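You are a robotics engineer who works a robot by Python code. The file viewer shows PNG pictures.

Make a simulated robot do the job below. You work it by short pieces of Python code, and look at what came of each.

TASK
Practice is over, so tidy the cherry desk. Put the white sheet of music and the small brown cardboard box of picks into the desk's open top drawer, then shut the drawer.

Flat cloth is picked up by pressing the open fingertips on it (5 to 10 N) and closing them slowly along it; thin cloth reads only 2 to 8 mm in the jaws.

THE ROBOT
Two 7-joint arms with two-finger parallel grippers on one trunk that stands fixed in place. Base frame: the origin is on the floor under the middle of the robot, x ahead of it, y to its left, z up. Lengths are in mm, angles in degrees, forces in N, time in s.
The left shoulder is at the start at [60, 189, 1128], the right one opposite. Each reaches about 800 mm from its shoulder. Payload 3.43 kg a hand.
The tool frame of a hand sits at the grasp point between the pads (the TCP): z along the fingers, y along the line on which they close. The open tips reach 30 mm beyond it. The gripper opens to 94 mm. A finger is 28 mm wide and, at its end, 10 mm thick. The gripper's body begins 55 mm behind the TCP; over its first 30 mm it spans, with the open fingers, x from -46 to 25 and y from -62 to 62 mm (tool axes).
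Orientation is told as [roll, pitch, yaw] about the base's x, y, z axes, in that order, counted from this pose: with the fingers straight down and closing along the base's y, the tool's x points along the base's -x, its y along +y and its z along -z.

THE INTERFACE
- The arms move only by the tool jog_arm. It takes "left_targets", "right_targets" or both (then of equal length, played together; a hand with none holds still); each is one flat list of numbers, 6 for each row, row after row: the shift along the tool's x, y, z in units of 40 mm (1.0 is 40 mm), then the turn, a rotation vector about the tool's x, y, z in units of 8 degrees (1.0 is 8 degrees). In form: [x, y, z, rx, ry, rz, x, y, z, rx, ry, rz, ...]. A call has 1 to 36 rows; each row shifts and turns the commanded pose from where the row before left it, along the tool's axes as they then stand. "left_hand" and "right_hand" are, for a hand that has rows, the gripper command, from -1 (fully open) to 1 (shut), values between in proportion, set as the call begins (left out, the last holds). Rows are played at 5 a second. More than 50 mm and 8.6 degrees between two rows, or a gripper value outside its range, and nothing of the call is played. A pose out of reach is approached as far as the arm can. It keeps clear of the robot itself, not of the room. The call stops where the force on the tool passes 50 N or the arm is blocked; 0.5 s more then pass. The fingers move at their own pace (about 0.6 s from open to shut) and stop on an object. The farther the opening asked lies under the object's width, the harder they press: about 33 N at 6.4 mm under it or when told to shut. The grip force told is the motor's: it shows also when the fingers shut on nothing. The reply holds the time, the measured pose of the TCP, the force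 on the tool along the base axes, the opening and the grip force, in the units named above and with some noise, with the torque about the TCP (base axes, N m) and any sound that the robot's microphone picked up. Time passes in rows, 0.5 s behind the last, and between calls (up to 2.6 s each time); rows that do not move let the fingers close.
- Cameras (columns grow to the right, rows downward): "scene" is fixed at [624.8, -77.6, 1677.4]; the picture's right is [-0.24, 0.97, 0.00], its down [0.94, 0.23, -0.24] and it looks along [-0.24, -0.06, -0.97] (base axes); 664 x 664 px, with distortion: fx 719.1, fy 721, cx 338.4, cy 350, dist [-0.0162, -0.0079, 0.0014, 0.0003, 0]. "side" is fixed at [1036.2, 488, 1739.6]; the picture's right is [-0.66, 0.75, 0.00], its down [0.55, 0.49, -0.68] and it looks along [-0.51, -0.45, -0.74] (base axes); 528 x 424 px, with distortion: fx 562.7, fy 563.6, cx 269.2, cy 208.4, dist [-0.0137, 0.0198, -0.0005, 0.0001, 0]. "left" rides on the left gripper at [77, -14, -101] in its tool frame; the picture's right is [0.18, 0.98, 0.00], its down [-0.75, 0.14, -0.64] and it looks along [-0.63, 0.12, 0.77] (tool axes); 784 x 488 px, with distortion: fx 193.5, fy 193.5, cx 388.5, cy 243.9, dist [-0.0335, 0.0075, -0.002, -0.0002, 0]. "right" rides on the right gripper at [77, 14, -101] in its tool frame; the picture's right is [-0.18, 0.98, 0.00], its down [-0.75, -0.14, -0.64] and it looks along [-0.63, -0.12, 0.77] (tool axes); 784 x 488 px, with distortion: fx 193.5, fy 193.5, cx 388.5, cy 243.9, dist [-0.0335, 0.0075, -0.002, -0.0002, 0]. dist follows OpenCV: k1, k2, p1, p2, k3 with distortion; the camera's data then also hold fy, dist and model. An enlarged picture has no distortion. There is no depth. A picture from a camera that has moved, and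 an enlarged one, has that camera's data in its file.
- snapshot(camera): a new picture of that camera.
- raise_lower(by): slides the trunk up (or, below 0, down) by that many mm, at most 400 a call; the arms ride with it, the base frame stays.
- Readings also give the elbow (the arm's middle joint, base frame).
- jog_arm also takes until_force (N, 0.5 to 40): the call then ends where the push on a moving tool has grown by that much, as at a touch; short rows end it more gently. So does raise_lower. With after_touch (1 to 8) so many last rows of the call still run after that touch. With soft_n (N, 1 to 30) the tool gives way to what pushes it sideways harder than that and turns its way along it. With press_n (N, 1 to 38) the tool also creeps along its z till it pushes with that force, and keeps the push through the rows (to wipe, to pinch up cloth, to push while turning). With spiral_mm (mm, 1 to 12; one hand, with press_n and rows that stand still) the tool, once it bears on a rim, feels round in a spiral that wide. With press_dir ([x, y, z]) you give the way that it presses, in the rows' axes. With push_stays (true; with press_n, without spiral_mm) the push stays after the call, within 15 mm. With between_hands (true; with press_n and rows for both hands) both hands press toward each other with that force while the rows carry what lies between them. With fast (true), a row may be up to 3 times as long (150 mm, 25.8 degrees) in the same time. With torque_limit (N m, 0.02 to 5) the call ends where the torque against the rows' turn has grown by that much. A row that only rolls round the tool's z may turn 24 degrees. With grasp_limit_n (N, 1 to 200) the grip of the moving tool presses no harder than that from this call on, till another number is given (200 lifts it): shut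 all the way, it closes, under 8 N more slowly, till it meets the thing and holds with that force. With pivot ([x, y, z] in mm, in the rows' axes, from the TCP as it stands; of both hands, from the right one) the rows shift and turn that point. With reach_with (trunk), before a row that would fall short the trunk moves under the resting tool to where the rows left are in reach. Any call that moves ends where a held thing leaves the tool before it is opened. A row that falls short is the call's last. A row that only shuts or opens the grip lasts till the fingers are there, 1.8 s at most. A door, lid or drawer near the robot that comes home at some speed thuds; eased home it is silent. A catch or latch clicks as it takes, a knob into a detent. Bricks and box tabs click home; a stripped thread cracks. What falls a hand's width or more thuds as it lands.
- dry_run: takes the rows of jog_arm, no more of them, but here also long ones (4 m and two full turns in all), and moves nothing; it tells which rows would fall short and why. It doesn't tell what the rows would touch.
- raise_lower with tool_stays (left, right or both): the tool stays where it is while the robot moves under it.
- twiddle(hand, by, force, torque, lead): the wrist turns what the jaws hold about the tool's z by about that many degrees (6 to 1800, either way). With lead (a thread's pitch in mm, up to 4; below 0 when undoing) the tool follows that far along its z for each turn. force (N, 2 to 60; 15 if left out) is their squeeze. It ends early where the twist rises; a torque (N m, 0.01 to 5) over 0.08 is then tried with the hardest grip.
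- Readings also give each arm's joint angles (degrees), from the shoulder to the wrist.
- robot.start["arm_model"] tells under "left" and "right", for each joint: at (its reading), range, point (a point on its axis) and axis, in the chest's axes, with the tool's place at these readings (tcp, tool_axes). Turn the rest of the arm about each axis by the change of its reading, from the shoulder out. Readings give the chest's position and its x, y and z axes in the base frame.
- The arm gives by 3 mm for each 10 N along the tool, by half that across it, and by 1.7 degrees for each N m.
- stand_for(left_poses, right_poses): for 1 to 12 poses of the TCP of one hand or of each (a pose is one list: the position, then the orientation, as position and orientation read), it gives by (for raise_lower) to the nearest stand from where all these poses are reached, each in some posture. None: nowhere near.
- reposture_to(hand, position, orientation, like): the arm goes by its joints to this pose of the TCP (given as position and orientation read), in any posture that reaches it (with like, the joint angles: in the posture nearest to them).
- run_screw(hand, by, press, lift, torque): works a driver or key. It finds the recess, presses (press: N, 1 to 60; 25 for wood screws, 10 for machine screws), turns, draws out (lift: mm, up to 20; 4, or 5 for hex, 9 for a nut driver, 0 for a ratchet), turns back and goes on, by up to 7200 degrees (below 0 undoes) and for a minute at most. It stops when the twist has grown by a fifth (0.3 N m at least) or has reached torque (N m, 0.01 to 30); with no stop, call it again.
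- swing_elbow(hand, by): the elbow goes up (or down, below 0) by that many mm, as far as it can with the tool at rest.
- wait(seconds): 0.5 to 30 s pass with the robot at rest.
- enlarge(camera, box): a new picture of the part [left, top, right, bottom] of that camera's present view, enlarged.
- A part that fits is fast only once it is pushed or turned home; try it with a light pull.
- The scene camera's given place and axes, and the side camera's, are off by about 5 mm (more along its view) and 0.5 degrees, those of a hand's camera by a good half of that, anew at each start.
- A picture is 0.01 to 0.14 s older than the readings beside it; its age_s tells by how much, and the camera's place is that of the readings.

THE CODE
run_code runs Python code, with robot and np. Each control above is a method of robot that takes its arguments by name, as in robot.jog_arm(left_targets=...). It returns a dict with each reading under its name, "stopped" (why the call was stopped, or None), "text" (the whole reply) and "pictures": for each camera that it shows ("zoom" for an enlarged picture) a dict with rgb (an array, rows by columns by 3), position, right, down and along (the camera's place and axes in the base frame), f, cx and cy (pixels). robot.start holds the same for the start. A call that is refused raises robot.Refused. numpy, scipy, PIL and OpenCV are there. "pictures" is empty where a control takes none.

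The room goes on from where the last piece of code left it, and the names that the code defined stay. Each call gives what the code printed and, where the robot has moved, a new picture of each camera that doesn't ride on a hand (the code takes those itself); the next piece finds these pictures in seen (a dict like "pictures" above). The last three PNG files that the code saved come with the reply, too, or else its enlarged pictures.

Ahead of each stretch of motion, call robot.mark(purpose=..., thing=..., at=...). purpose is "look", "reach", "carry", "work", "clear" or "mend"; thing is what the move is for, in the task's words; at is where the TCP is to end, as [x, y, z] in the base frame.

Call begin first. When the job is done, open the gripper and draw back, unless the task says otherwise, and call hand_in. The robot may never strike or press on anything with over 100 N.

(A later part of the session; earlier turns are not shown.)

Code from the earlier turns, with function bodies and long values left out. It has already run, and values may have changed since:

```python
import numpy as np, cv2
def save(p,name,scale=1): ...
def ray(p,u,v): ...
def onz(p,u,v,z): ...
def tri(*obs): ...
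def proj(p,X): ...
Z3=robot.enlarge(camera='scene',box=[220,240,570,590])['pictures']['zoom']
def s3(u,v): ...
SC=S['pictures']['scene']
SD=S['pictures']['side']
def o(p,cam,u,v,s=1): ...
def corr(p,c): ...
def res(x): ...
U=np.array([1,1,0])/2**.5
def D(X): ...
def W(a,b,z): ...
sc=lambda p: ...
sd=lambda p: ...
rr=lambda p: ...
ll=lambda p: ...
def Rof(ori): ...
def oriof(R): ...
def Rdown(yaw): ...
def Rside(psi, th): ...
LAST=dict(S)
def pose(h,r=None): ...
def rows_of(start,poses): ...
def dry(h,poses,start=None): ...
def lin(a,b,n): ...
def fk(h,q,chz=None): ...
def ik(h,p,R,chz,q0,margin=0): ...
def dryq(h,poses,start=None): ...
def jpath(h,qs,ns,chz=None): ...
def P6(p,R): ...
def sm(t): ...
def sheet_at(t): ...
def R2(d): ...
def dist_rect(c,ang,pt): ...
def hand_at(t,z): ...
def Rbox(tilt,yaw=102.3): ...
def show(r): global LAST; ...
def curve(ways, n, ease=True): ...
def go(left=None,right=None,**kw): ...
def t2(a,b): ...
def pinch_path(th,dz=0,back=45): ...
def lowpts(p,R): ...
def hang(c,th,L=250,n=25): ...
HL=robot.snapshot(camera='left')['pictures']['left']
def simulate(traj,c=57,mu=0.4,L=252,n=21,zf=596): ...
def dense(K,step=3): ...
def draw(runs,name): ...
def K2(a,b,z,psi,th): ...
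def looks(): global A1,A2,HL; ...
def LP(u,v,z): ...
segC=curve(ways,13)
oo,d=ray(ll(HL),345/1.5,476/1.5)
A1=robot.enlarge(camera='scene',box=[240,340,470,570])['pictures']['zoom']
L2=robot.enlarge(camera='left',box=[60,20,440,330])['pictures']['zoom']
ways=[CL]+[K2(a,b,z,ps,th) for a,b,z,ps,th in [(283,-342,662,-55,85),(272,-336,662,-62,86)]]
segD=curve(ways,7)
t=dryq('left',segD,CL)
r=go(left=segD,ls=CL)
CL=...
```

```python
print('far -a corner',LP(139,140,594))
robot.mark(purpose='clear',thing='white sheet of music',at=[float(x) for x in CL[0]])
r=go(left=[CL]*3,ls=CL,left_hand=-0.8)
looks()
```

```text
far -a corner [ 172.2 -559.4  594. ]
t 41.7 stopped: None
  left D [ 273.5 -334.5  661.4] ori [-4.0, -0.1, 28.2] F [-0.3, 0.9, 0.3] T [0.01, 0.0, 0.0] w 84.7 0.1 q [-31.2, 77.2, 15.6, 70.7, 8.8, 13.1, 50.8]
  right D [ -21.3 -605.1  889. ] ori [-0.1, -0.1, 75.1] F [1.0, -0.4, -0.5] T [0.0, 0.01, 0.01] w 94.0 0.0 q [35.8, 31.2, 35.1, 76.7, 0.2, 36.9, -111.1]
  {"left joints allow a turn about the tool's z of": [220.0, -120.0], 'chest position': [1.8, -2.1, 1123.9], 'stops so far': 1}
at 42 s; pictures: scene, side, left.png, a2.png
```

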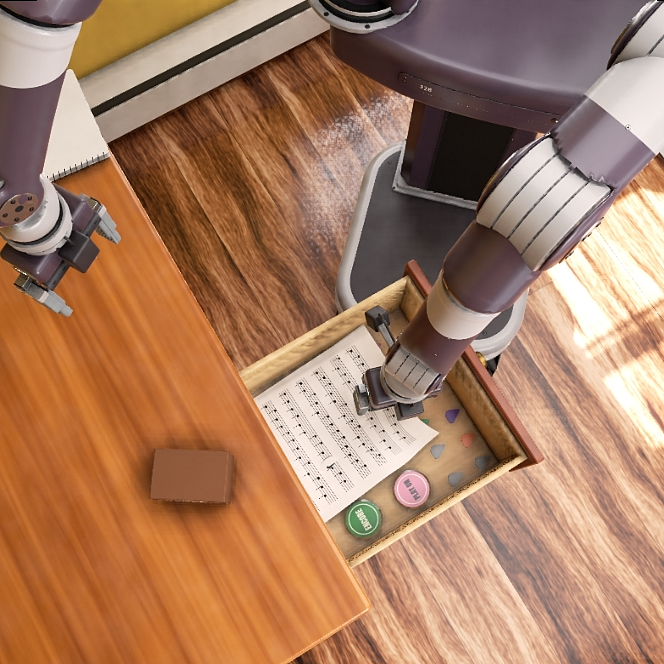

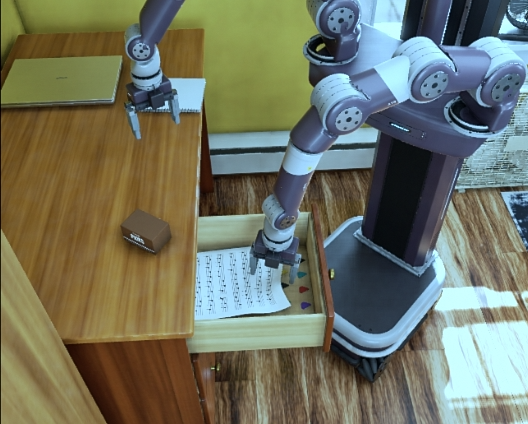

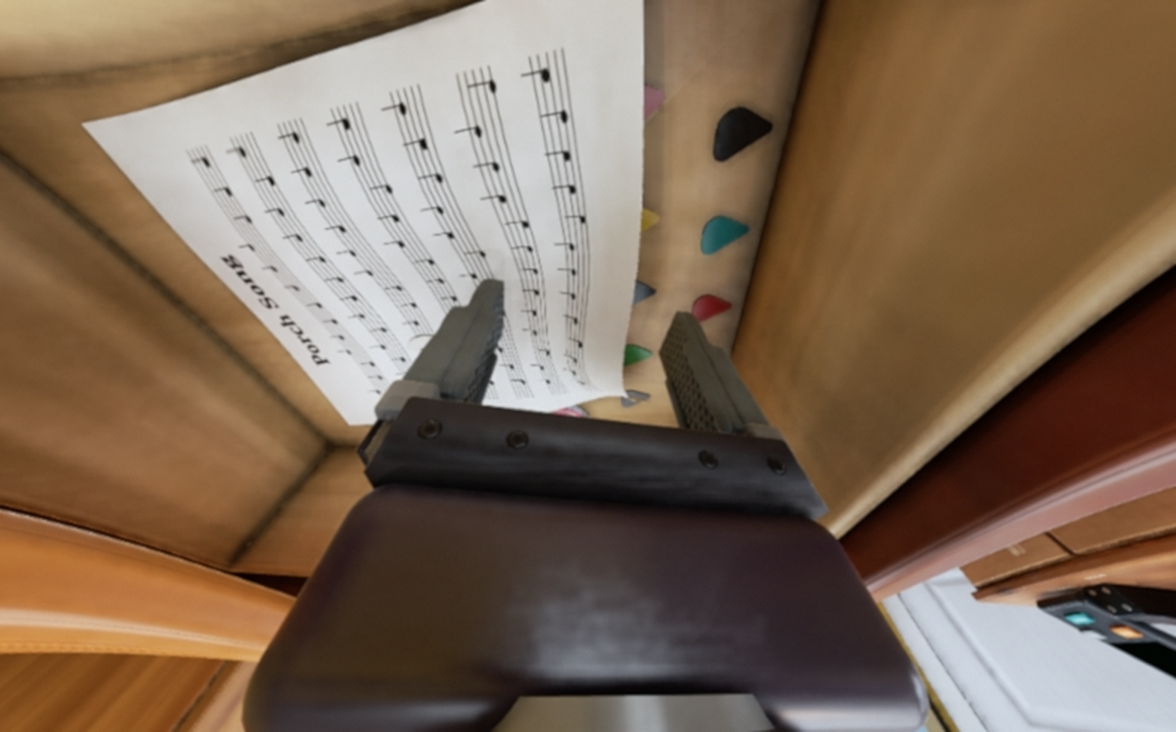

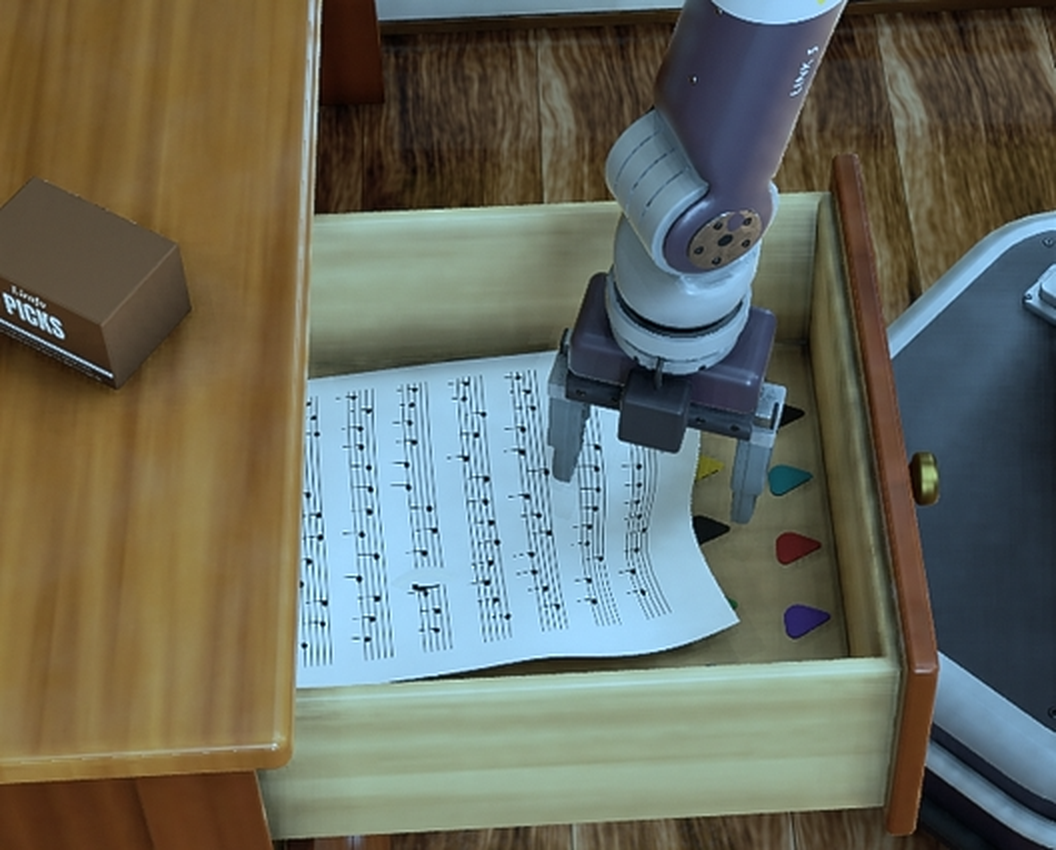

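```python
ways=[CL]+[K2(*k) for k in [(279,-337,715,-45,86),(284,-325,775,-31,82),(290,-265,810,-27,66),(295,-180,785,-23,49),(295,-163,722,-30,40)]]
segE=curve(ways,17)
push=[K2(295,b,720,-30,40) for b in (-200,-300,-400,-490)]
print(dryq('left',segE+push,CL))
q=LAST['left_joint angles']
for p,R in segE[::2]+push:
    q,e,er=ik('left',p,R,1124,q);L=lowpts(p,R);print(D(p),q.round(),round(e,1),'wrist',(p-205*R[:,2]).round())
```

```text
every row is in reach
[ 273.1 -336.9  667.9] [-31.  77.  14.  71.   8.  14.  54.] 0.0 wrist [424. -33. 872.]
[ 277.1 -338.1  695.5] [-31.  72.  14.  75.   6.  14.  65.] 0.0 wrist [426. -32. 900.]
[ 280.2 -335.1  732.2] [-31.  65.  15.  82.   4.  12.  76.] 0.0 wrist [421. -27. 936.]
[ 283.8 -325.6  773.5] [-30.  56.  17.  91.   1.   8.  88.] 0.0 wrist [407. -15. 977.]
[ 287.7 -296.2  801. ] [-29.  39.  35.  96.   2.  -7.  89.] 0.0 wrist [360.  22. 997.]
[ 291.  -252.1  809.2] [-27.  31.  46. 105.   0. -28.  90.] 0.0 wrist [302.  68. 992.]
[ 294.3 -197.7  795.8] [-22.  32.  57. 109.  -1. -54.  89.] 0.0 wrist [237. 118. 961.]
[ 295.2 -169.8  764.4] [-15.  45.  62. 105.  -8. -76.  84.] 0.0 wrist [199. 153. 909.]
[ 295. -163.  722.] [ -8.  58.  63.  93. -17. -82.  78.] 0.0 wrist [188. 172. 854.]
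[ 295. -200.  720.] [-16.  57.  60.  91. -11. -78.  83.] 0.0 wrist [214. 146. 852.]
[ 295. -300.  720.] [-27.  58.  51.  83.  -3. -62.  89.] 0.0 wrist [285.  75. 852.]
[ 295. -400.  720.] [-32.  62.  46.  65.   2. -43.  90.] 0.0 wrist [355.   4. 852.]
[ 295. -490.  720.] [-35.  78.  24.  56.   8. -28.  86.] 0.0 wrist [419. -59. 852.]
at 42 s; pictures: scene, side
```

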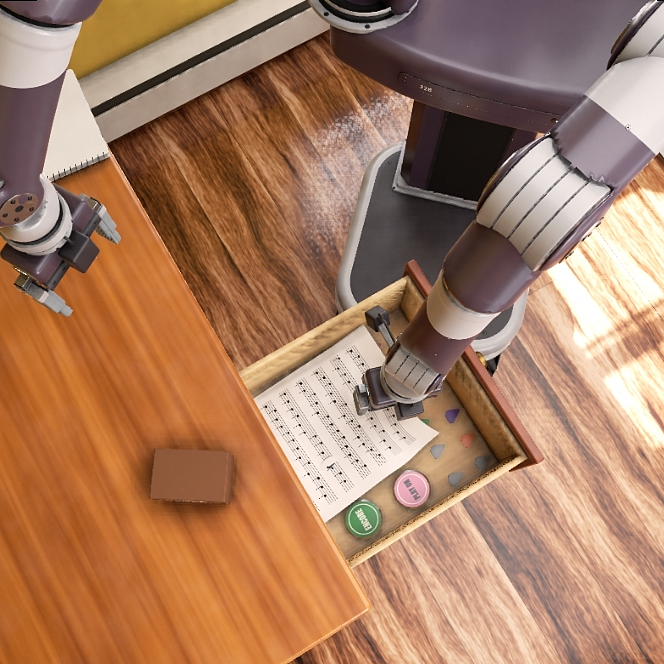

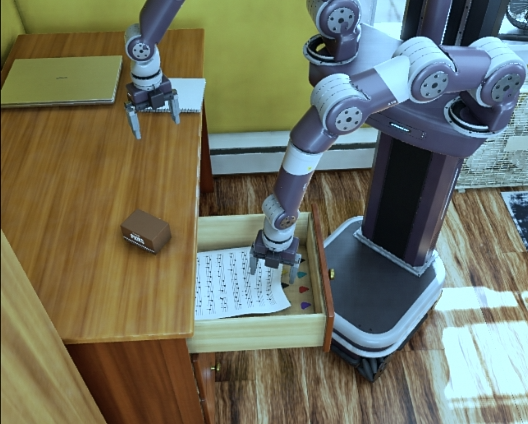

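```python
ways=[CL]+[K2(*k) for k in [(280,-337,715,-45,86),(289,-325,775,-30,82),(308,-265,808,-24,66),(328,-188,782,-20,50),(335,-168,718,-28,43)]]
segE=curve(ways,17)
push=[K2(335,b,716,-28,43) for b in (-200,-300,-400,-490)]
t=dryq('left',segE+push,CL);print(t)
if 'every row' in t:
    robot.mark(purpose='clear',thing='white sheet of music',at=[float(x) for x in segE[-1][0]])
    r=go(left=segE,ls=CL,left_hand=1)
    if not r['stopped']: CL=segE[-1]
A1=robot.enlarge(camera='scene',box=[135,420,255,540])['pictures']['zoom'];save(A1,'a1.png')
A3=robot.enlarge(camera='scene',box=[220,240,570,590])['pictures']['zoom'];save(A3,'a3.png',1.5)
```

```text
every row is in reach
t 46.2 stopped: stopped in row 17 (left hand): the held thing left the tool; the commanded pose is now the measured one
  left D [ 334.4 -167.2  719.5] ori [-47.2, -0.1, 62.1] F [-0.5, -0.1, 0.1] T [-0.02, -0.01, -0.02] w 0.1 25.7 q [0.4, 31.6, 87.4, 77.7, -23.1, -62.3, 81.1]
  right D [ -21.1 -604.7  889.3] ori [-0.1, -0.1, 75.1] F [0.8, -0.6, 0.2] T [-0.03, -0.02, -0.02] w 94.0 0.1 q [35.8, 35.0, 20.8, 87.0, 0.2, 37.0, -111.1]
  {"left joints allow a turn about the tool's z of": [250.0, -90.0], 'chest position': [1.1, -1.0, 1101.1], 'stops so far': 1, 'stopped in row 17 (left hand)': 'the held thing left the tool; the commanded pose is now the measured one'}
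at 47 s; pictures: scene, side, a1.png, a3.png
```

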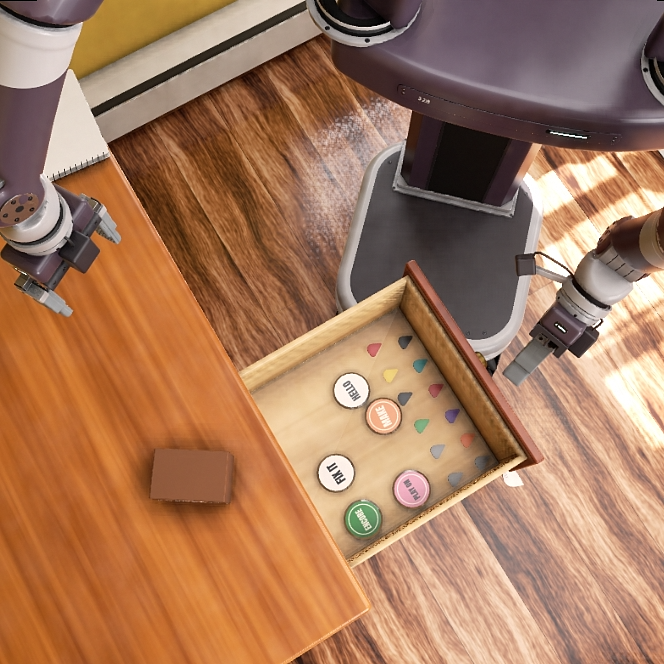

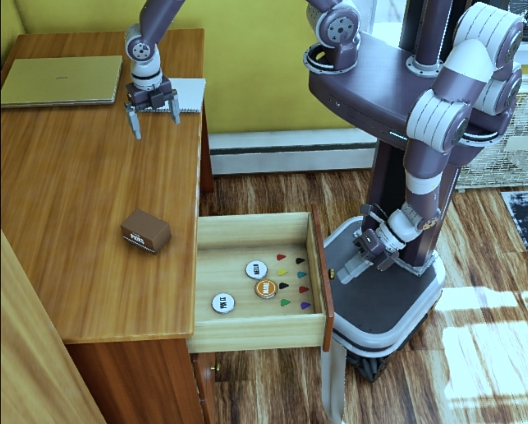

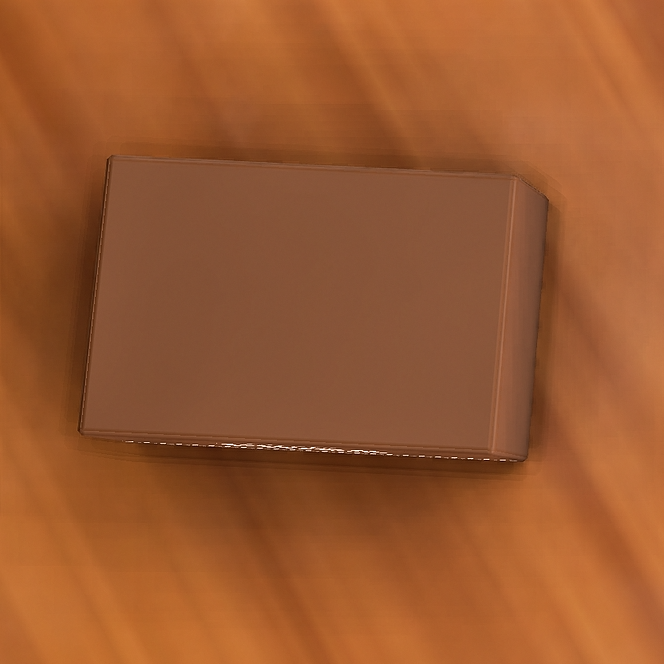

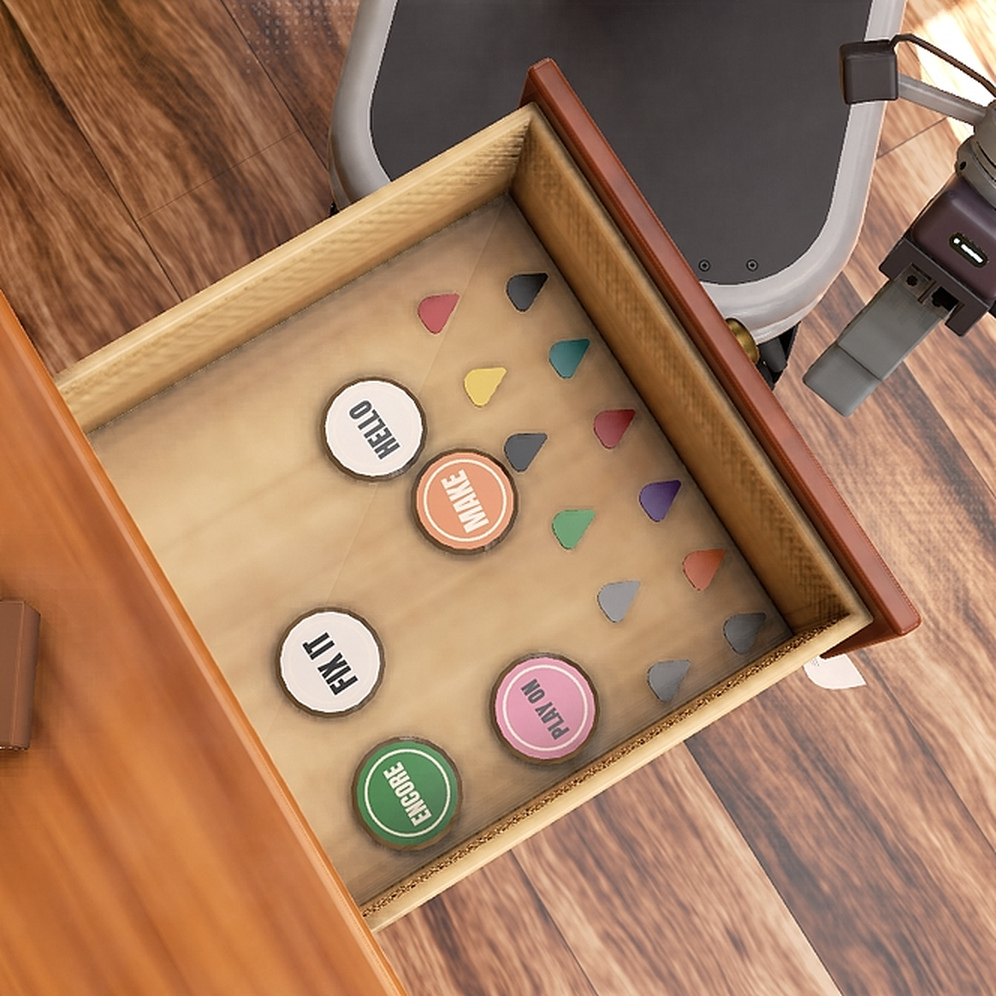

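```python
CL=pose('left')
print(r['text'])
r=robot.wait(seconds=1.5);show(r)
HL=robot.snapshot(camera='left')['pictures']['left'];save(HL,'left.png',1.5)
A2=robot.enlarge(camera='side',box=[230,260,434,424])['pictures']['zoom'];save(A2,'a2.png',2)
print('MAKE moved',D(onz(sc(A3),465/1.5,500/1.5,600))-D(onz(sc(Z3),455/1.5,560/1.5,600)))
```

```text
time_s: 46.2
left_position: [354.7, 118.2, 719.5]
left_orientation: [-47.2, -0.1, 62.1]
left_ft_force: [-0.5, -0.1, 0.1]
left_ft_torque: [-0.02, -0.01, -0.02]
left_width: 0.1
left_finger_force: 25.7
left_joint angles: [0.4, 31.6, 87.4, 77.7, -23.1, -62.3, 81.1]
left_elbow: [264.0, 189.6, 1129.6]
right_position: [412.7, -442.5, 889.3]
right_orientation: [-0.1, -0.1, 75.1]
right_ft_force: [0.8, -0.6, 0.2]
right_ft_torque: [-0.03, -0.02, -0.02]
right_width: 94.0
right_finger_force: 0.1
right_joint angles: [35.8, 35.0, 20.8, 87.0, 0.2, 37.0, -111.1]
right_elbow: [256.1, -330.0, 1289.5]
left joints allow a turn about the tool's z of: [250.0, -90.0]
trunk travel left (down, up): [-673.0, 317.0]
chest position: [1.1, -1.0, 1101.1]
chest axes: [[1.0, 0.0, -0.0011], [0.0, 1.0, 0.0009], [0.0011, -0.0009, 1.0]]
stops so far: 1
stopped in row 17 (left hand): the held thing left the tool; the commanded pose is now the measured one
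t 50.6 stopped: None
  left D [ 334.7 -167.4  719.3] ori [-47.2, 0.0, 62.1] F [-0.6, -0.2, -0.1] T [-0.01, 0.0, 0.02] w 0.1 25.7 q [0.4, 31.6, 87.4, 77.6, -23.1, -62.3, 81.1]
  right D [ -20.8 -604.9  889.2] ori [-0.1, -0.1, 75.1] F [-0.7, 0.0, -0.4] T [0.02, -0.01, 0.0] w 94.0 0.1 q [35.8, 35.0, 20.8, 87.0, 0.2, 37.0, -111.1]
  {'chest position': [1.5, -0.9, 1101.1], 'stops so far': 1}
MAKE moved [-24.4  21.3   0. ]
at 51 s; pictures: scene, side, left.png, a2.png
```

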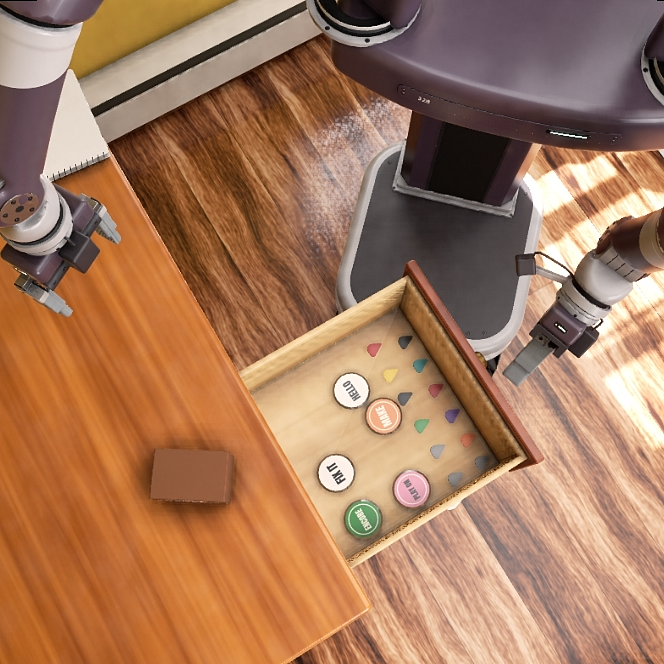

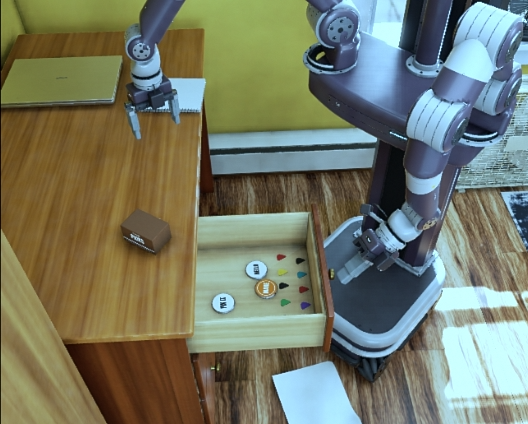

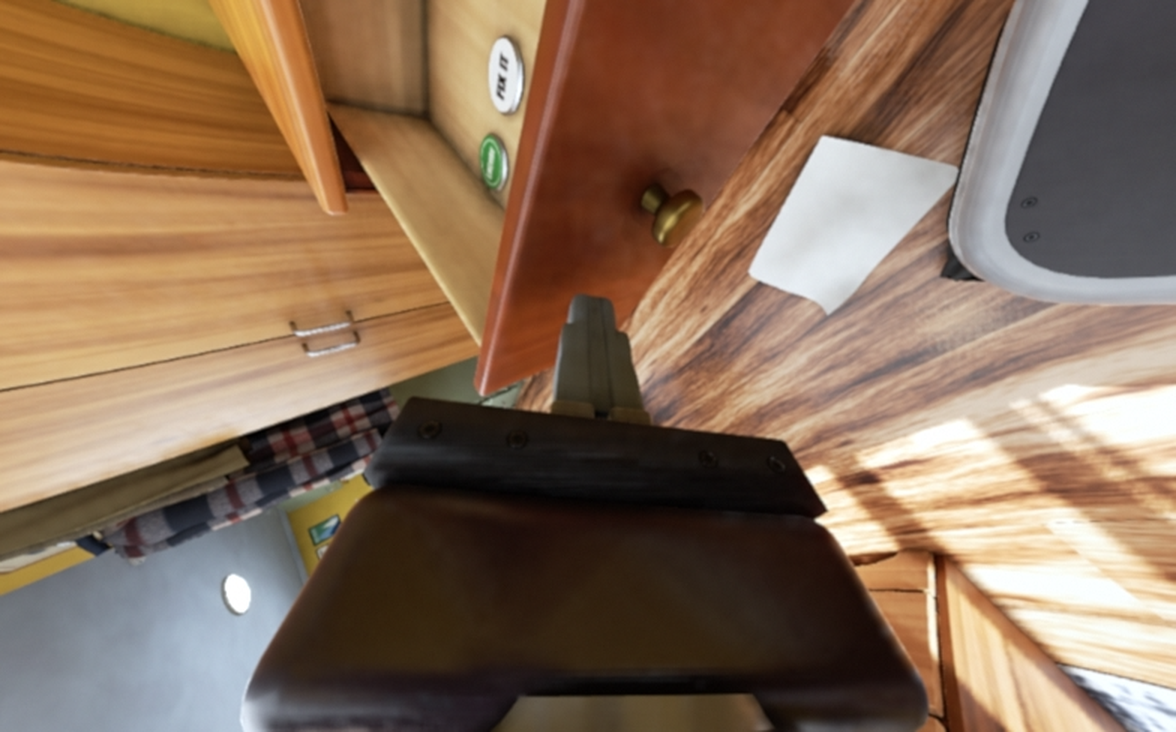

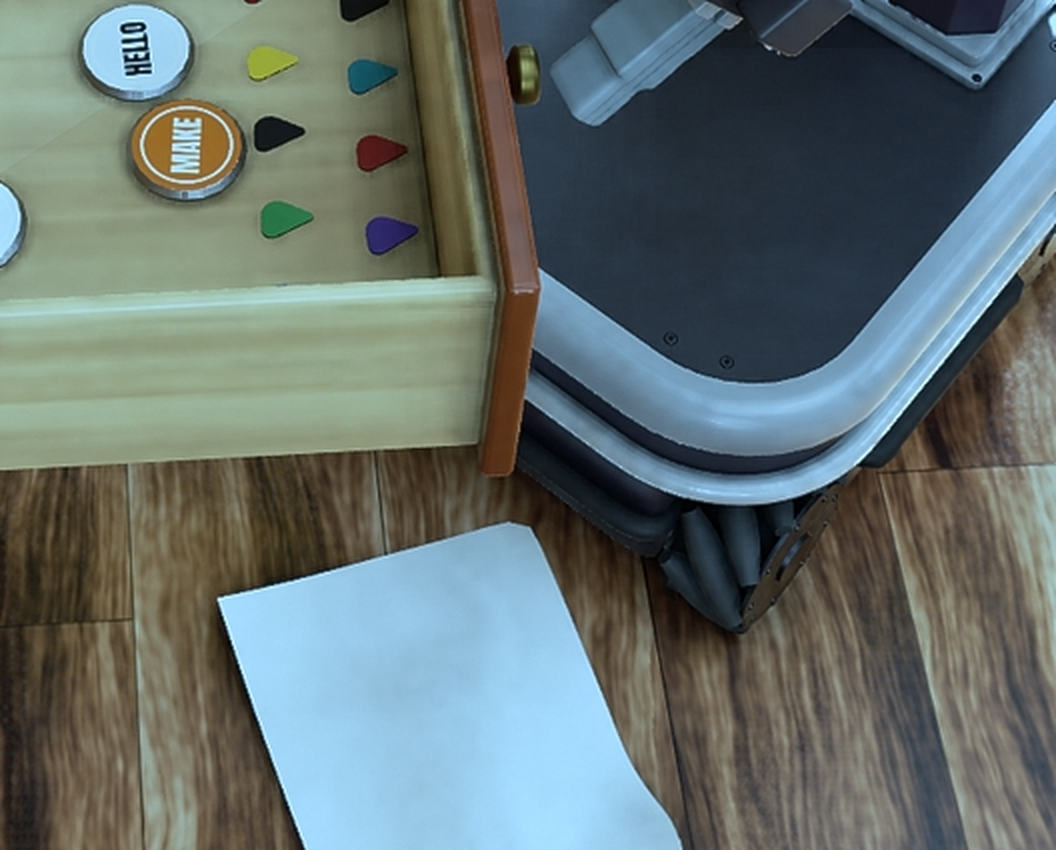

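```python
L2=robot.enlarge(camera='left',box=[470,60,690,230])['pictures']['zoom'];save(L2,'l2.png',1.5)
HR=robot.snapshot(camera='right')['pictures']['right'];save(HR,'right.png',1.5)
for n,q in [('c1',(822,136)),('c2',(958,167)),('c3',(829,315)),('c4',(749,272))]:
    X=onz(ll(HL),q[0]/1.5,q[1]/1.5,3);print(n,X,D(X))
print(tri((ll(HL),822/1.5,136/1.5),(sd(A2),218/2,598/2)))
print(tri((ll(HL),958/1.5,167/1.5),(sd(A2),525/2,524/2)))
print(tri((ll(HL),829/1.5,315/1.5),(sc(seen['scene']),451,509)))
for a,b,c in [((1030,202),(671,339),(704,266)),((1031,237),(727,362),(752,265))]:
    print('base screw',tri((ll(HL),a[0]/1.5,a[1]/1.5),(sd(A2),b[0]/2,b[1]/2),(sc(A3),c[0]/1.5,c[1]/1.5)))
print('wheel',onz(sd(A2),740/2,632/2,40),'base front',[onz(ll(HL),q[0]/1.5,q[1]/1.5,200) for q in [(1015,0),(958,175),(965,270),(1100,303)]])
```

```text
c1 [405.4 -77.7   3. ] [ 231.7 -341.6    3. ]
c2 [227.1  27.    3. ] [ 179.7 -141.5    3. ]
c3 [362.3 264.4   3. ] [443.2 -69.3   3. ]
c4 [528.  161.9   3. ] [ 487.8 -258.9    3. ]
(array([400.5, -72.2,  29.7]), [0.2, 0.2])
(array([225.4,  32.3,  11.9]), [5.1, 5.1])
(array([ 459.5,  315.4, -526.5]), [76.6, 76.6])
base screw (array([185.7,  90.7, 251.3]), [0.5, 0.6, 0.2])
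base screw (array([177.5, 124.2, 252.8]), [1.0, 0.8, 0.4])
wheel [206.3 188.3  40. ] base front [array([230.6, -95.1, 200. ]), array([233.9,  48.7, 200. ]), array([208.6, 159. , 200. ]), array([116.8, 202.8, 200. ])]
at 51 s; pictures: l2.png, right.png
```

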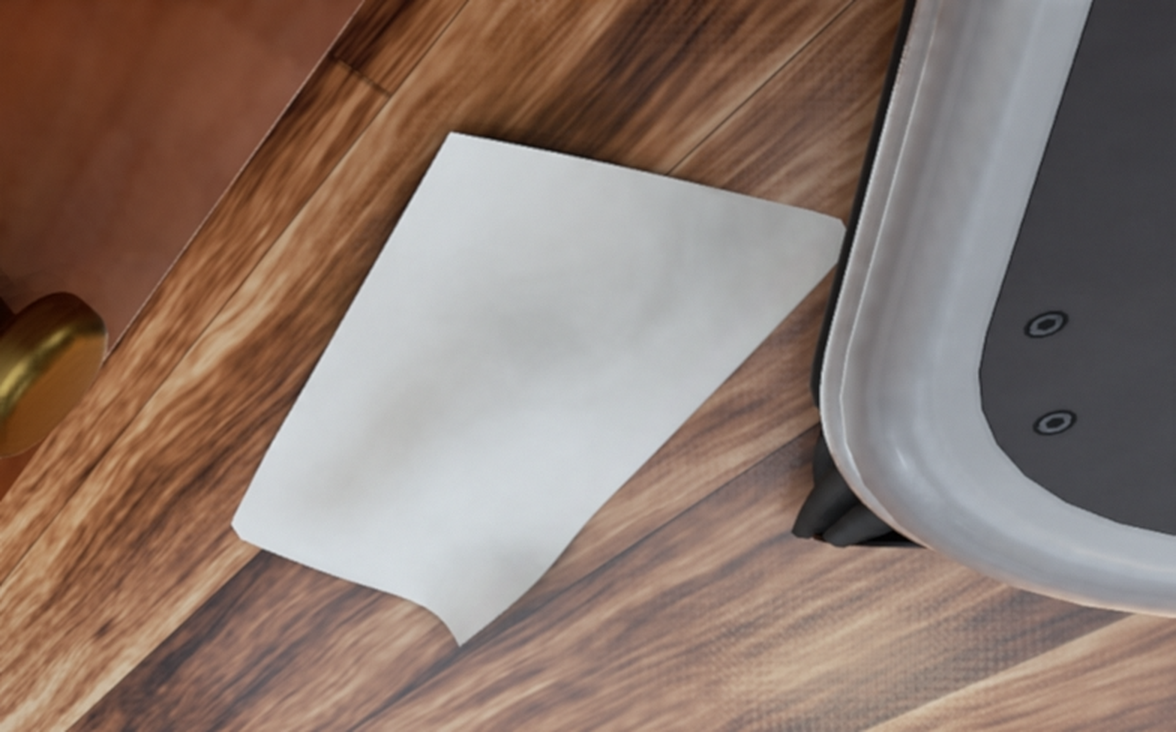

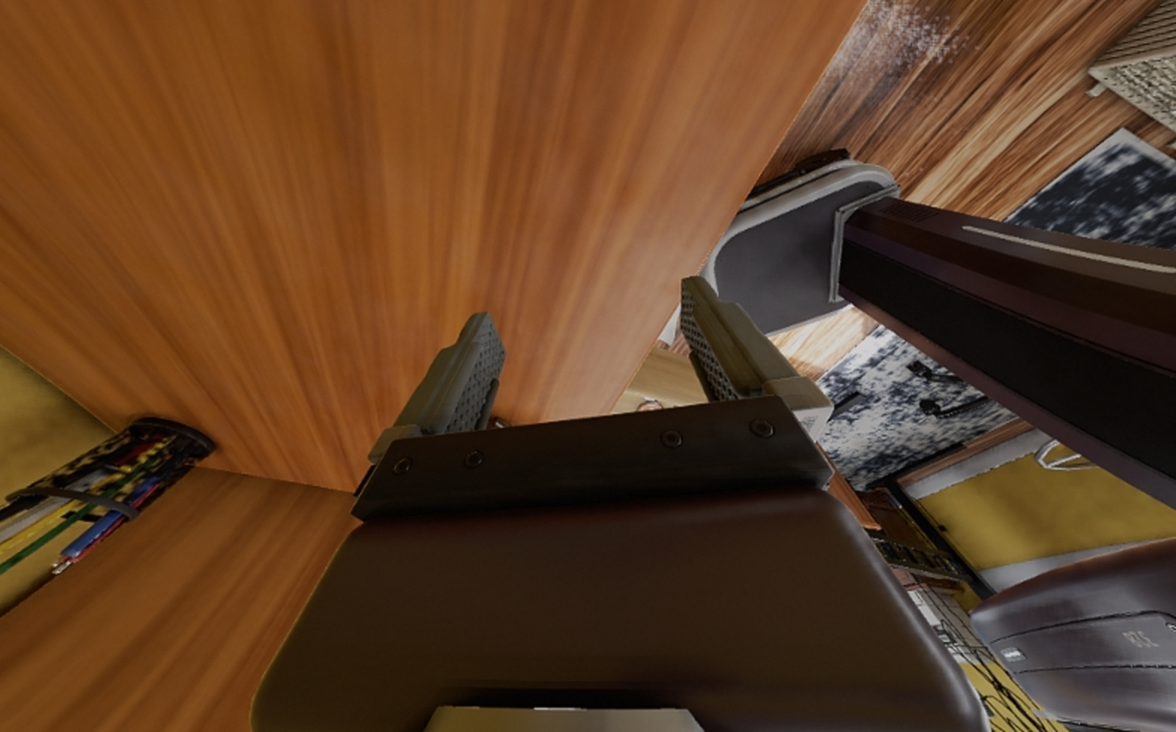

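```python
def outline(p,seed,thr):
    im=np.asarray(p['rgb']).astype(np.uint8);m=(cv2.GaussianBlur(im,(3,3),0)[:,:,2]>thr).astype(np.uint8)
    m=cv2.morphologyEx(m,cv2.MORPH_OPEN,np.ones((3,3)))
    n,lab=cv2.connectedComponents(m);m=(lab==lab[int(seed[1]),int(seed[0])]).astype(np.uint8)
    c=max(cv2.findContours(m,cv2.RETR_EXTERNAL,cv2.CHAIN_APPROX_NONE)[0],key=len)[:,0,:].astype(float);return c
cl=outline(L2,(500/1.5,380/1.5),125);cs=outline(A2,(450/2,720/2),150)
print(len(cl),len(cs))
def match(pa,ca,pb,cb,step=20,zr=(-20,80)):
    out=[]
    for u,v in ca[::step]:
        zs=np.arange(*zr,1.);P=np.array([onz(pa,u,v,z) for z in zs]);q=proj(pb,P)
        d=np.linalg.norm(q[:,None]-cb[None],axis=2).min(1);i=d.argmin()
        good=zs[d<1.2]
        out.append((P[i],d[i],(good.min(),good.max()) if len(good) else None))
    return out
cs2=cs[cs[:,1]<A2['rgb'].shape[0]-3]
for P,d,g in match(sd(A2),cs2,ll(L2),cl,16): print(P,round(d,1),g)
print('wall/heater',[D(onz(sc(SC),*q,0)) for q in [(240,72),(330,30),(110,142)]])
```

```text
1246 628
[233.3  24.4  10. ] 0.3 (np.float64(8.0), np.float64(10.0))
[251.   12.1   9. ] 0.3 (np.float64(7.0), np.float64(11.0))
[270.3   1.    9. ] 0.1 (np.float64(7.0), np.float64(11.0))
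[289.6 -10.1  12. ] 0.4 (np.float64(9.0), np.float64(12.0))
[308.5 -21.4  14. ] 0.4 (np.float64(11.0), np.float64(15.0))
[326.6 -32.9  12. ] 0.5 (np.float64(11.0), np.float64(14.0))
[346.  -43.4  16. ] 0.2 (np.float64(13.0), np.float64(18.0))
[364.9 -54.2  19. ] 0.6 (np.float64(18.0), np.float64(20.0))
[402.2 -49.2  71. ] 0.1 (np.float64(22.0), np.float64(72.0))
[403.5 -67.6  32. ] 0.3 (np.float64(15.0), np.float64(34.0))
[413.8 -50.2  28. ] 0.1 (np.float64(25.0), np.float64(30.0))
[424.4 -32.6  25. ] 0.4 (np.float64(22.0), np.float64(27.0))
[434.4 -14.   23. ] 0.4 (np.float64(21.0), np.float64(26.0))
[444.7   3.1  20. ] 0.5 (np.float64(17.0), np.float64(22.0))
[454.4  21.1  18. ] 0.3 (np.float64(17.0), np.float64(21.0))
[464.6  39.5  18. ] 0.5 (np.float64(15.0), np.float64(21.0))
[474.4  57.3  17. ] 0.3 (np.float64(15.0), np.float64(20.0))
[337.8 229.   49. ] 0.2 (np.float64(45.0), np.float64(55.0))
[320.7 204.1  25. ] 0.4 (np.float64(22.0), np.float64(28.0))
[309.2 182.1  17. ] 0.3 (np.float64(12.0), np.float64(20.0))
[297.7 163.4  15. ] 0.3 (np.float64(12.0), np.float64(19.0))
[286.3 144.6  14. ] 0.2 (np.float64(10.0), np.float64(17.0))
[275.3 127.   16. ] 0.3 (np.float64(14.0), np.float64(21.0))
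[262.8 107.2  13. ] 0.3 (np.float64(10.0), np.float64(16.0))
[253.2  90.   19. ] 0.3 (np.float64(15.0), np.float64(21.0))
[240.7  69.7  17. ] 0.4 (np.float64(14.0), np.float64(19.0))
[227.4  47.3  12. ] 0.5 (np.float64(12.0), np.float64(15.0))
[229.7  26.8   8. ] 0.3 (np.float64(7.0), np.float64(8.0))
wall/heater [array([-750.1, -116.4,    0. ]), array([-739.5,  156.1,    0. ]), array([-742., -506.,    0.])]
at 51 s; pictures: none, as the robot has not moved
```

```python
X,e=tri((sc(SC),577,122),(sd(SD),401,127));print('chest LED',X,e,D(X))
print('chest front edge',[onz(sc(SC),u,v,X[2]-30) for u,v in [(560,134),(450,110),(380,80),(335,50)]])
print('chair casters',[onz(rr(R2_:=robot.start['pictures']['right']),u/1.5,v/1.5,30).round() for u,v in [(990,258),(1090,264),(890,334),(912,375)]])
def Rflip(R): return R@np.diag([-1.,-1,1])
for chz in (450,500,550):
  for th in (40,50,60):
    for fl in (0,1):
        R=Rside(-118,th);R=Rflip(R) if fl else R
        q,e,er=ik('left',np.array([430,220,40.]),R,chz,[15,70,30,50,-120,-70,-120 if fl else 60])
        print(chz,th,fl,q.round(),round(e,1),round(er,1))
for th in (40,50,60):
    print(robot.stand_for(left_poses=[P6([430,220,40],Rside(-118,th)),P6([470,300,130],Rside(-118,th))])['text'])
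```

```text
chest LED [151.9  70.9 983.8] [0.9, 0.9] [157.5 -57.3 983.8]
chest front edge [array([150.2,  61.7, 953.8]), array([151.5, -64.6, 953.8]), array([ 133.5, -150.5,  953.8]), array([ 107.8, -210.2,  953.8])]
chair casters [array([ 928., 1102.,   30.]), array([1021., 1458.,   30.]), array([1219.,  907.,   30.]), array([1500., 1134.,   30.])]
450 40 0 [  21.   91.    9.   51. -149.  -74.  110.] 0.0 0.0
450 40 1 [  21.   90.   10.   50. -149.  -75.  -70.] 0.0 0.0
450 50 0 [  19.   83.    9.   64. -149.  -59.  109.] 0.0 0.0
450 50 1 [  19.   82.   10.   63. -149.  -59.  -71.] 0.0 0.0
450 60 0 [  16.   78.    8.   76. -150.  -45.  109.] 0.0 0.0
450 60 1 [  16.   77.    9.   75. -150.  -45.  -71.] 0.0 0.0
500 40 0 [  21.  106.    3.   37. -149.  -78.  112.] 0.0 0.0
500 40 1 [  21.  106.    3.   36. -149.  -79.  -67.] 0.0 0.0
500 50 0 [  19.   93.    8.   52. -150.  -61.  110.] 0.0 0.0
500 50 1 [  19.   93.    9.   52. -150.  -61.  -70.] 0.0 0.0
500 60 0 [  16.   87.    8.   66. -150.  -45.  109.] 0.0 0.0
500 60 1 [  16.   87.    9.   66. -150.  -45.  -71.] 0.0 0.0
550 40 0 [  21.  129.  -12.   20. -150.  -85.  117.] 7.5 1.7
550 40 1 [  21.  129.  -12.   20. -150.  -85.  -63.] 7.5 1.7
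550 50 0 [  19.  108.    3.   37. -151.  -66.  113.] 0.0 0.0
550 50 1 [  19.  108.    4.   36. -151.  -66.  -67.] 0.0 0.0
550 60 0 [  16.   98.    7.   53. -151.  -48.  111.] 0.0 0.0
550 60 1 [  16.   97.    8.   53. -151.  -48.  -69.] 0.0 0.0
by: None
by: None
by: -600.0
at 51 s; pictures: scene, side
```

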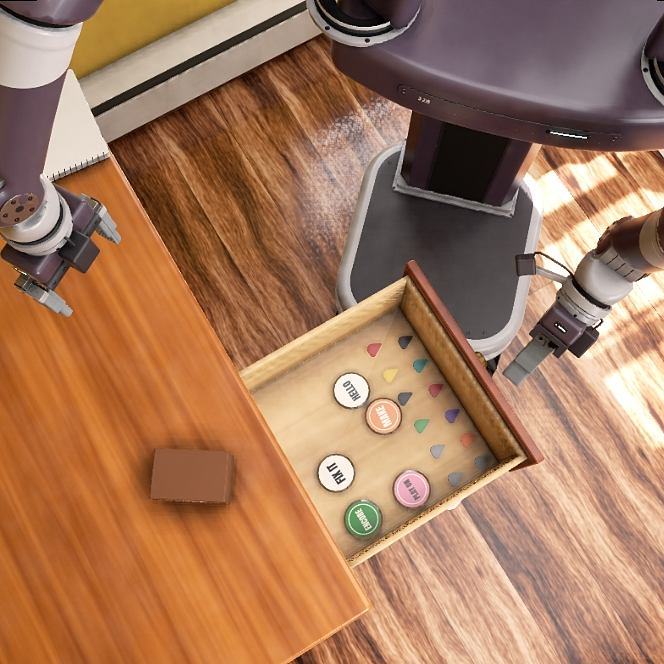

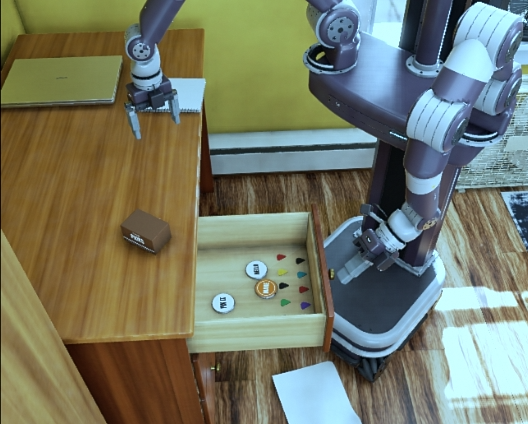

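```python
CR=pose('right');CL=pose('left')
park=(np.array([250,-335,905.]),Rdown(75))
view=(np.array([430,305,800.]),Rside(-90,55))
sR=curve([CR,park],12);sL=curve([CL,(np.array([380,200,750.]),Rside(-55,48)),view],12)
t=robot.dry_run(left_targets=rows_of(CL,sL),right_targets=rows_of(CR,sR))['text'];print(t)
print(D(park[0]),lowpts(*park)[:,1].min(),lowpts(*park)[:,0].max())
for p,R in sL[::2]:
    L=lowpts(p,R);print(D(p),L[:,1].min().round())
```

```text
every row is in reach
[ -60.1 -413.7  905. ] -479.85104202876545 10.733092173227632
[ 341.7 -163.1  722. ] -226.0
[ 371.3 -146.4  733.7] -209.0
[ 404.6 -129.8  747.6] -194.0
[ 439.4 -114.8  762.8] -179.0
[ 475.9 -101.6  779.4] -163.0
[511.  -90.8 795.8] -147.0
at 51 s; pictures: scene, side
```

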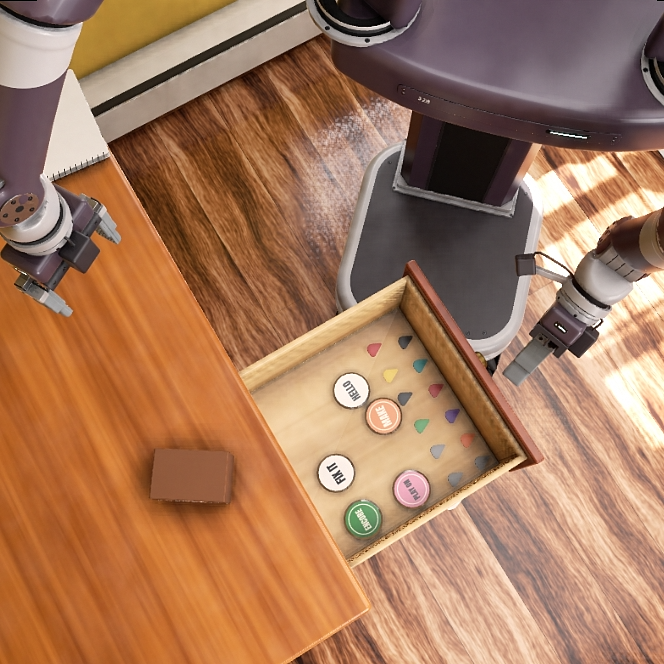

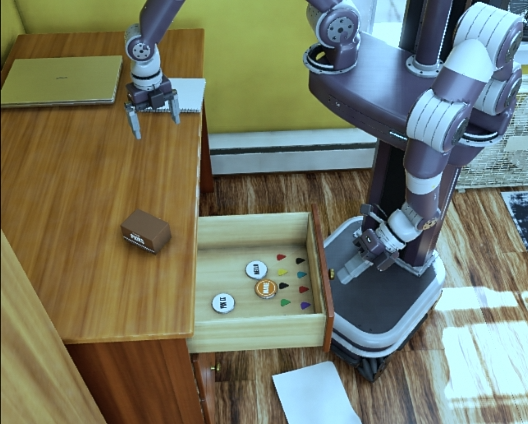

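```python
park=(np.array([210,-335,890.]),Rdown(70))
sR=curve([CR,park],12)
t=robot.dry_run(left_targets=rows_of(CL,sL),right_targets=rows_of(CR,sR))['text'];print(t)
print(D(park[0]),lowpts(*park)[:,1].min(),lowpts(*park)[:,0].max())
if 'every row' in t:
    robot.mark(purpose='mend',thing='white sheet of music',at=[float(x) for x in view[0]])
    r=go(left=sL,right=sR,ls=CL,rs=CR);CL=view;CR=park
    print('elbows',D(r['left_elbow']),D(r['right_elbow']))
    HL0=robot.snapshot(camera='left')['pictures']['left'];save(HL0,'left.png',1.5)
```

```text
every row is in reach
[ -88.4 -385.4  890. ] -452.12973508645814 -20.495857216709187
t 54.2 stopped: None
  left D [520.9 -88.8 799.4] ori [-35.0, 0.0, 0.0] F [-0.5, -0.4, 0.0] T [-0.05, 0.0, 0.03] w 0.1 25.6 q [32.3, 52.1, 29.4, 72.6, -142.5, -52.9, 117.6]
  right D [ -87.5 -385.5  891.9] ori [-0.2, -0.1, 70.2] F [-0.5, -0.6, 0.7] T [0.0, 0.01, -0.03] w 94.0 0.1 q [44.6, 4.2, 38.3, 131.3, 2.4, 5.9, -117.1]
  {"left joints allow a turn about the tool's z of": [300.0, -50.0], "right joints allow a turn about the tool's z of": [360.0, -220.0], 'chest position': [1.6, -0.2, 1109.8], 'stops so far': 1}
elbows [ 455.9   28.2 1197.8] [ -89.5 -318.8 1361. ]
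at 54 s; pictures: scene, side, left.png
```

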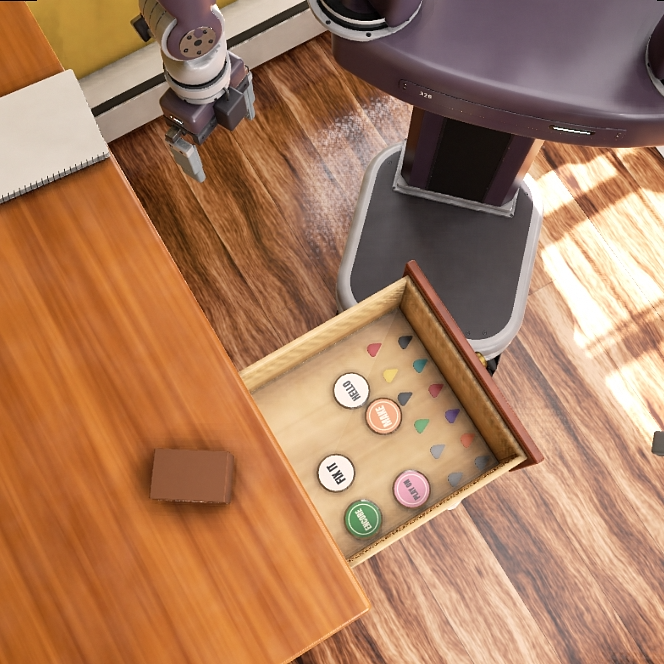

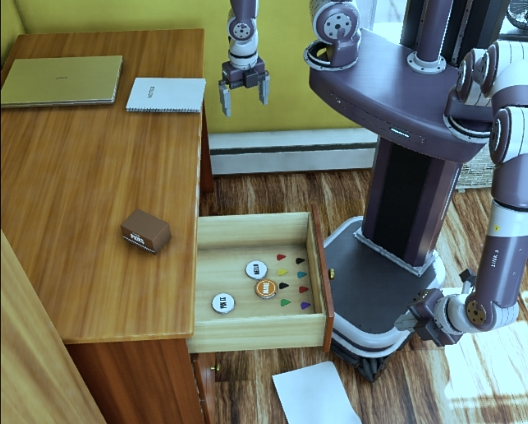

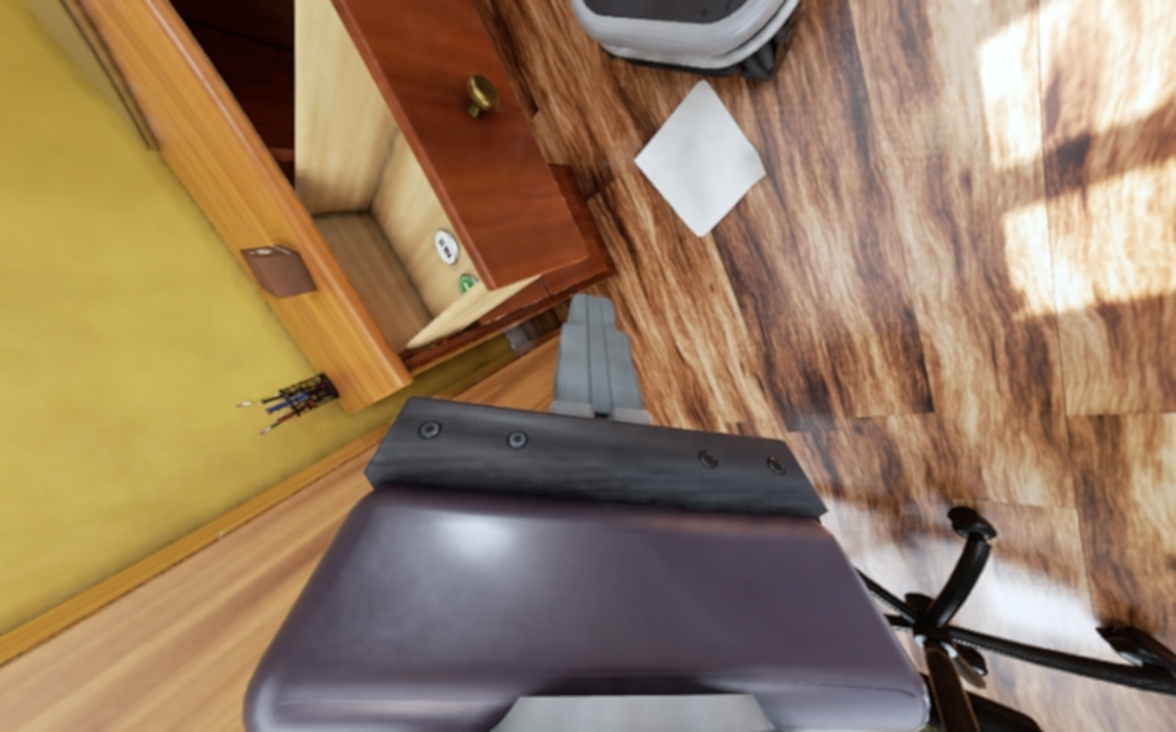

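```python
B0=robot.enlarge(camera='left',box=[400,40,540,170])['pictures']['zoom']
robot.mark(purpose='mend',thing='white sheet of music',at=[430.,305.,210.])
r=robot.raise_lower(by=-400);show(r)
HL1=robot.snapshot(camera='left')['pictures']['left']
B1=robot.enlarge(camera='left',box=[350,20,570,190])['pictures']['zoom'];save(B1,'b1.png',1.5)
if not r['stopped']:
    r=robot.raise_lower(by=-190);show(r)
    HL2=robot.snapshot(camera='left')['pictures']['left'];save(HL2,'left.png',1.5)
    B2=robot.enlarge(camera='left',box=[290,20,590,230])['pictures']['zoom'];save(B2,'b2.png',1.5)
```

```text
t 59.4 stopped: None
  left D [519.7 -90.2 401.2] ori [-35.0, 0.0, 0.0] F [-0.5, 0.2, -0.5] T [0.02, 0.02, -0.01] w 0.1 26.1 q [32.2, 52.1, 29.4, 72.6, -142.5, -52.9, 117.6]
  right D [ -89.6 -383.5  492.5] ori [-0.2, -0.1, 70.2] F [0.0, 0.9, -0.2] T [0.02, 0.04, 0.0] w 94.0 0.0 q [44.6, 3.3, 39.7, 130.6, 2.2, 6.2, -116.8]
  {'chest position': [1.2, 0.4, 710.7], 'stops so far': 1}
t 62.6 stopped: None
  left D [519.9 -88.6 210.4] ori [-35.0, 0.0, 0.0] F [-0.3, -0.4, -0.4] T [0.0, 0.0, -0.02] w 0.1 25.9 q [32.2, 51.7, 30.3, 71.9, -142.6, -53.0, 117.8]
  right D [ -87.8 -385.6  301.2] ori [-0.2, -0.1, 70.2] F [0.4, -0.6, 0.8] T [0.0, 0.01, 0.0] w 94.0 0.1 q [44.5, 3.2, 39.8, 130.3, 2.0, 6.4, -116.6]
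  {'chest position': [0.7, -0.6, 520.9], 'stops so far': 1}
at 63 s; pictures: scene, side, b1.png, left.png, b2.png
```

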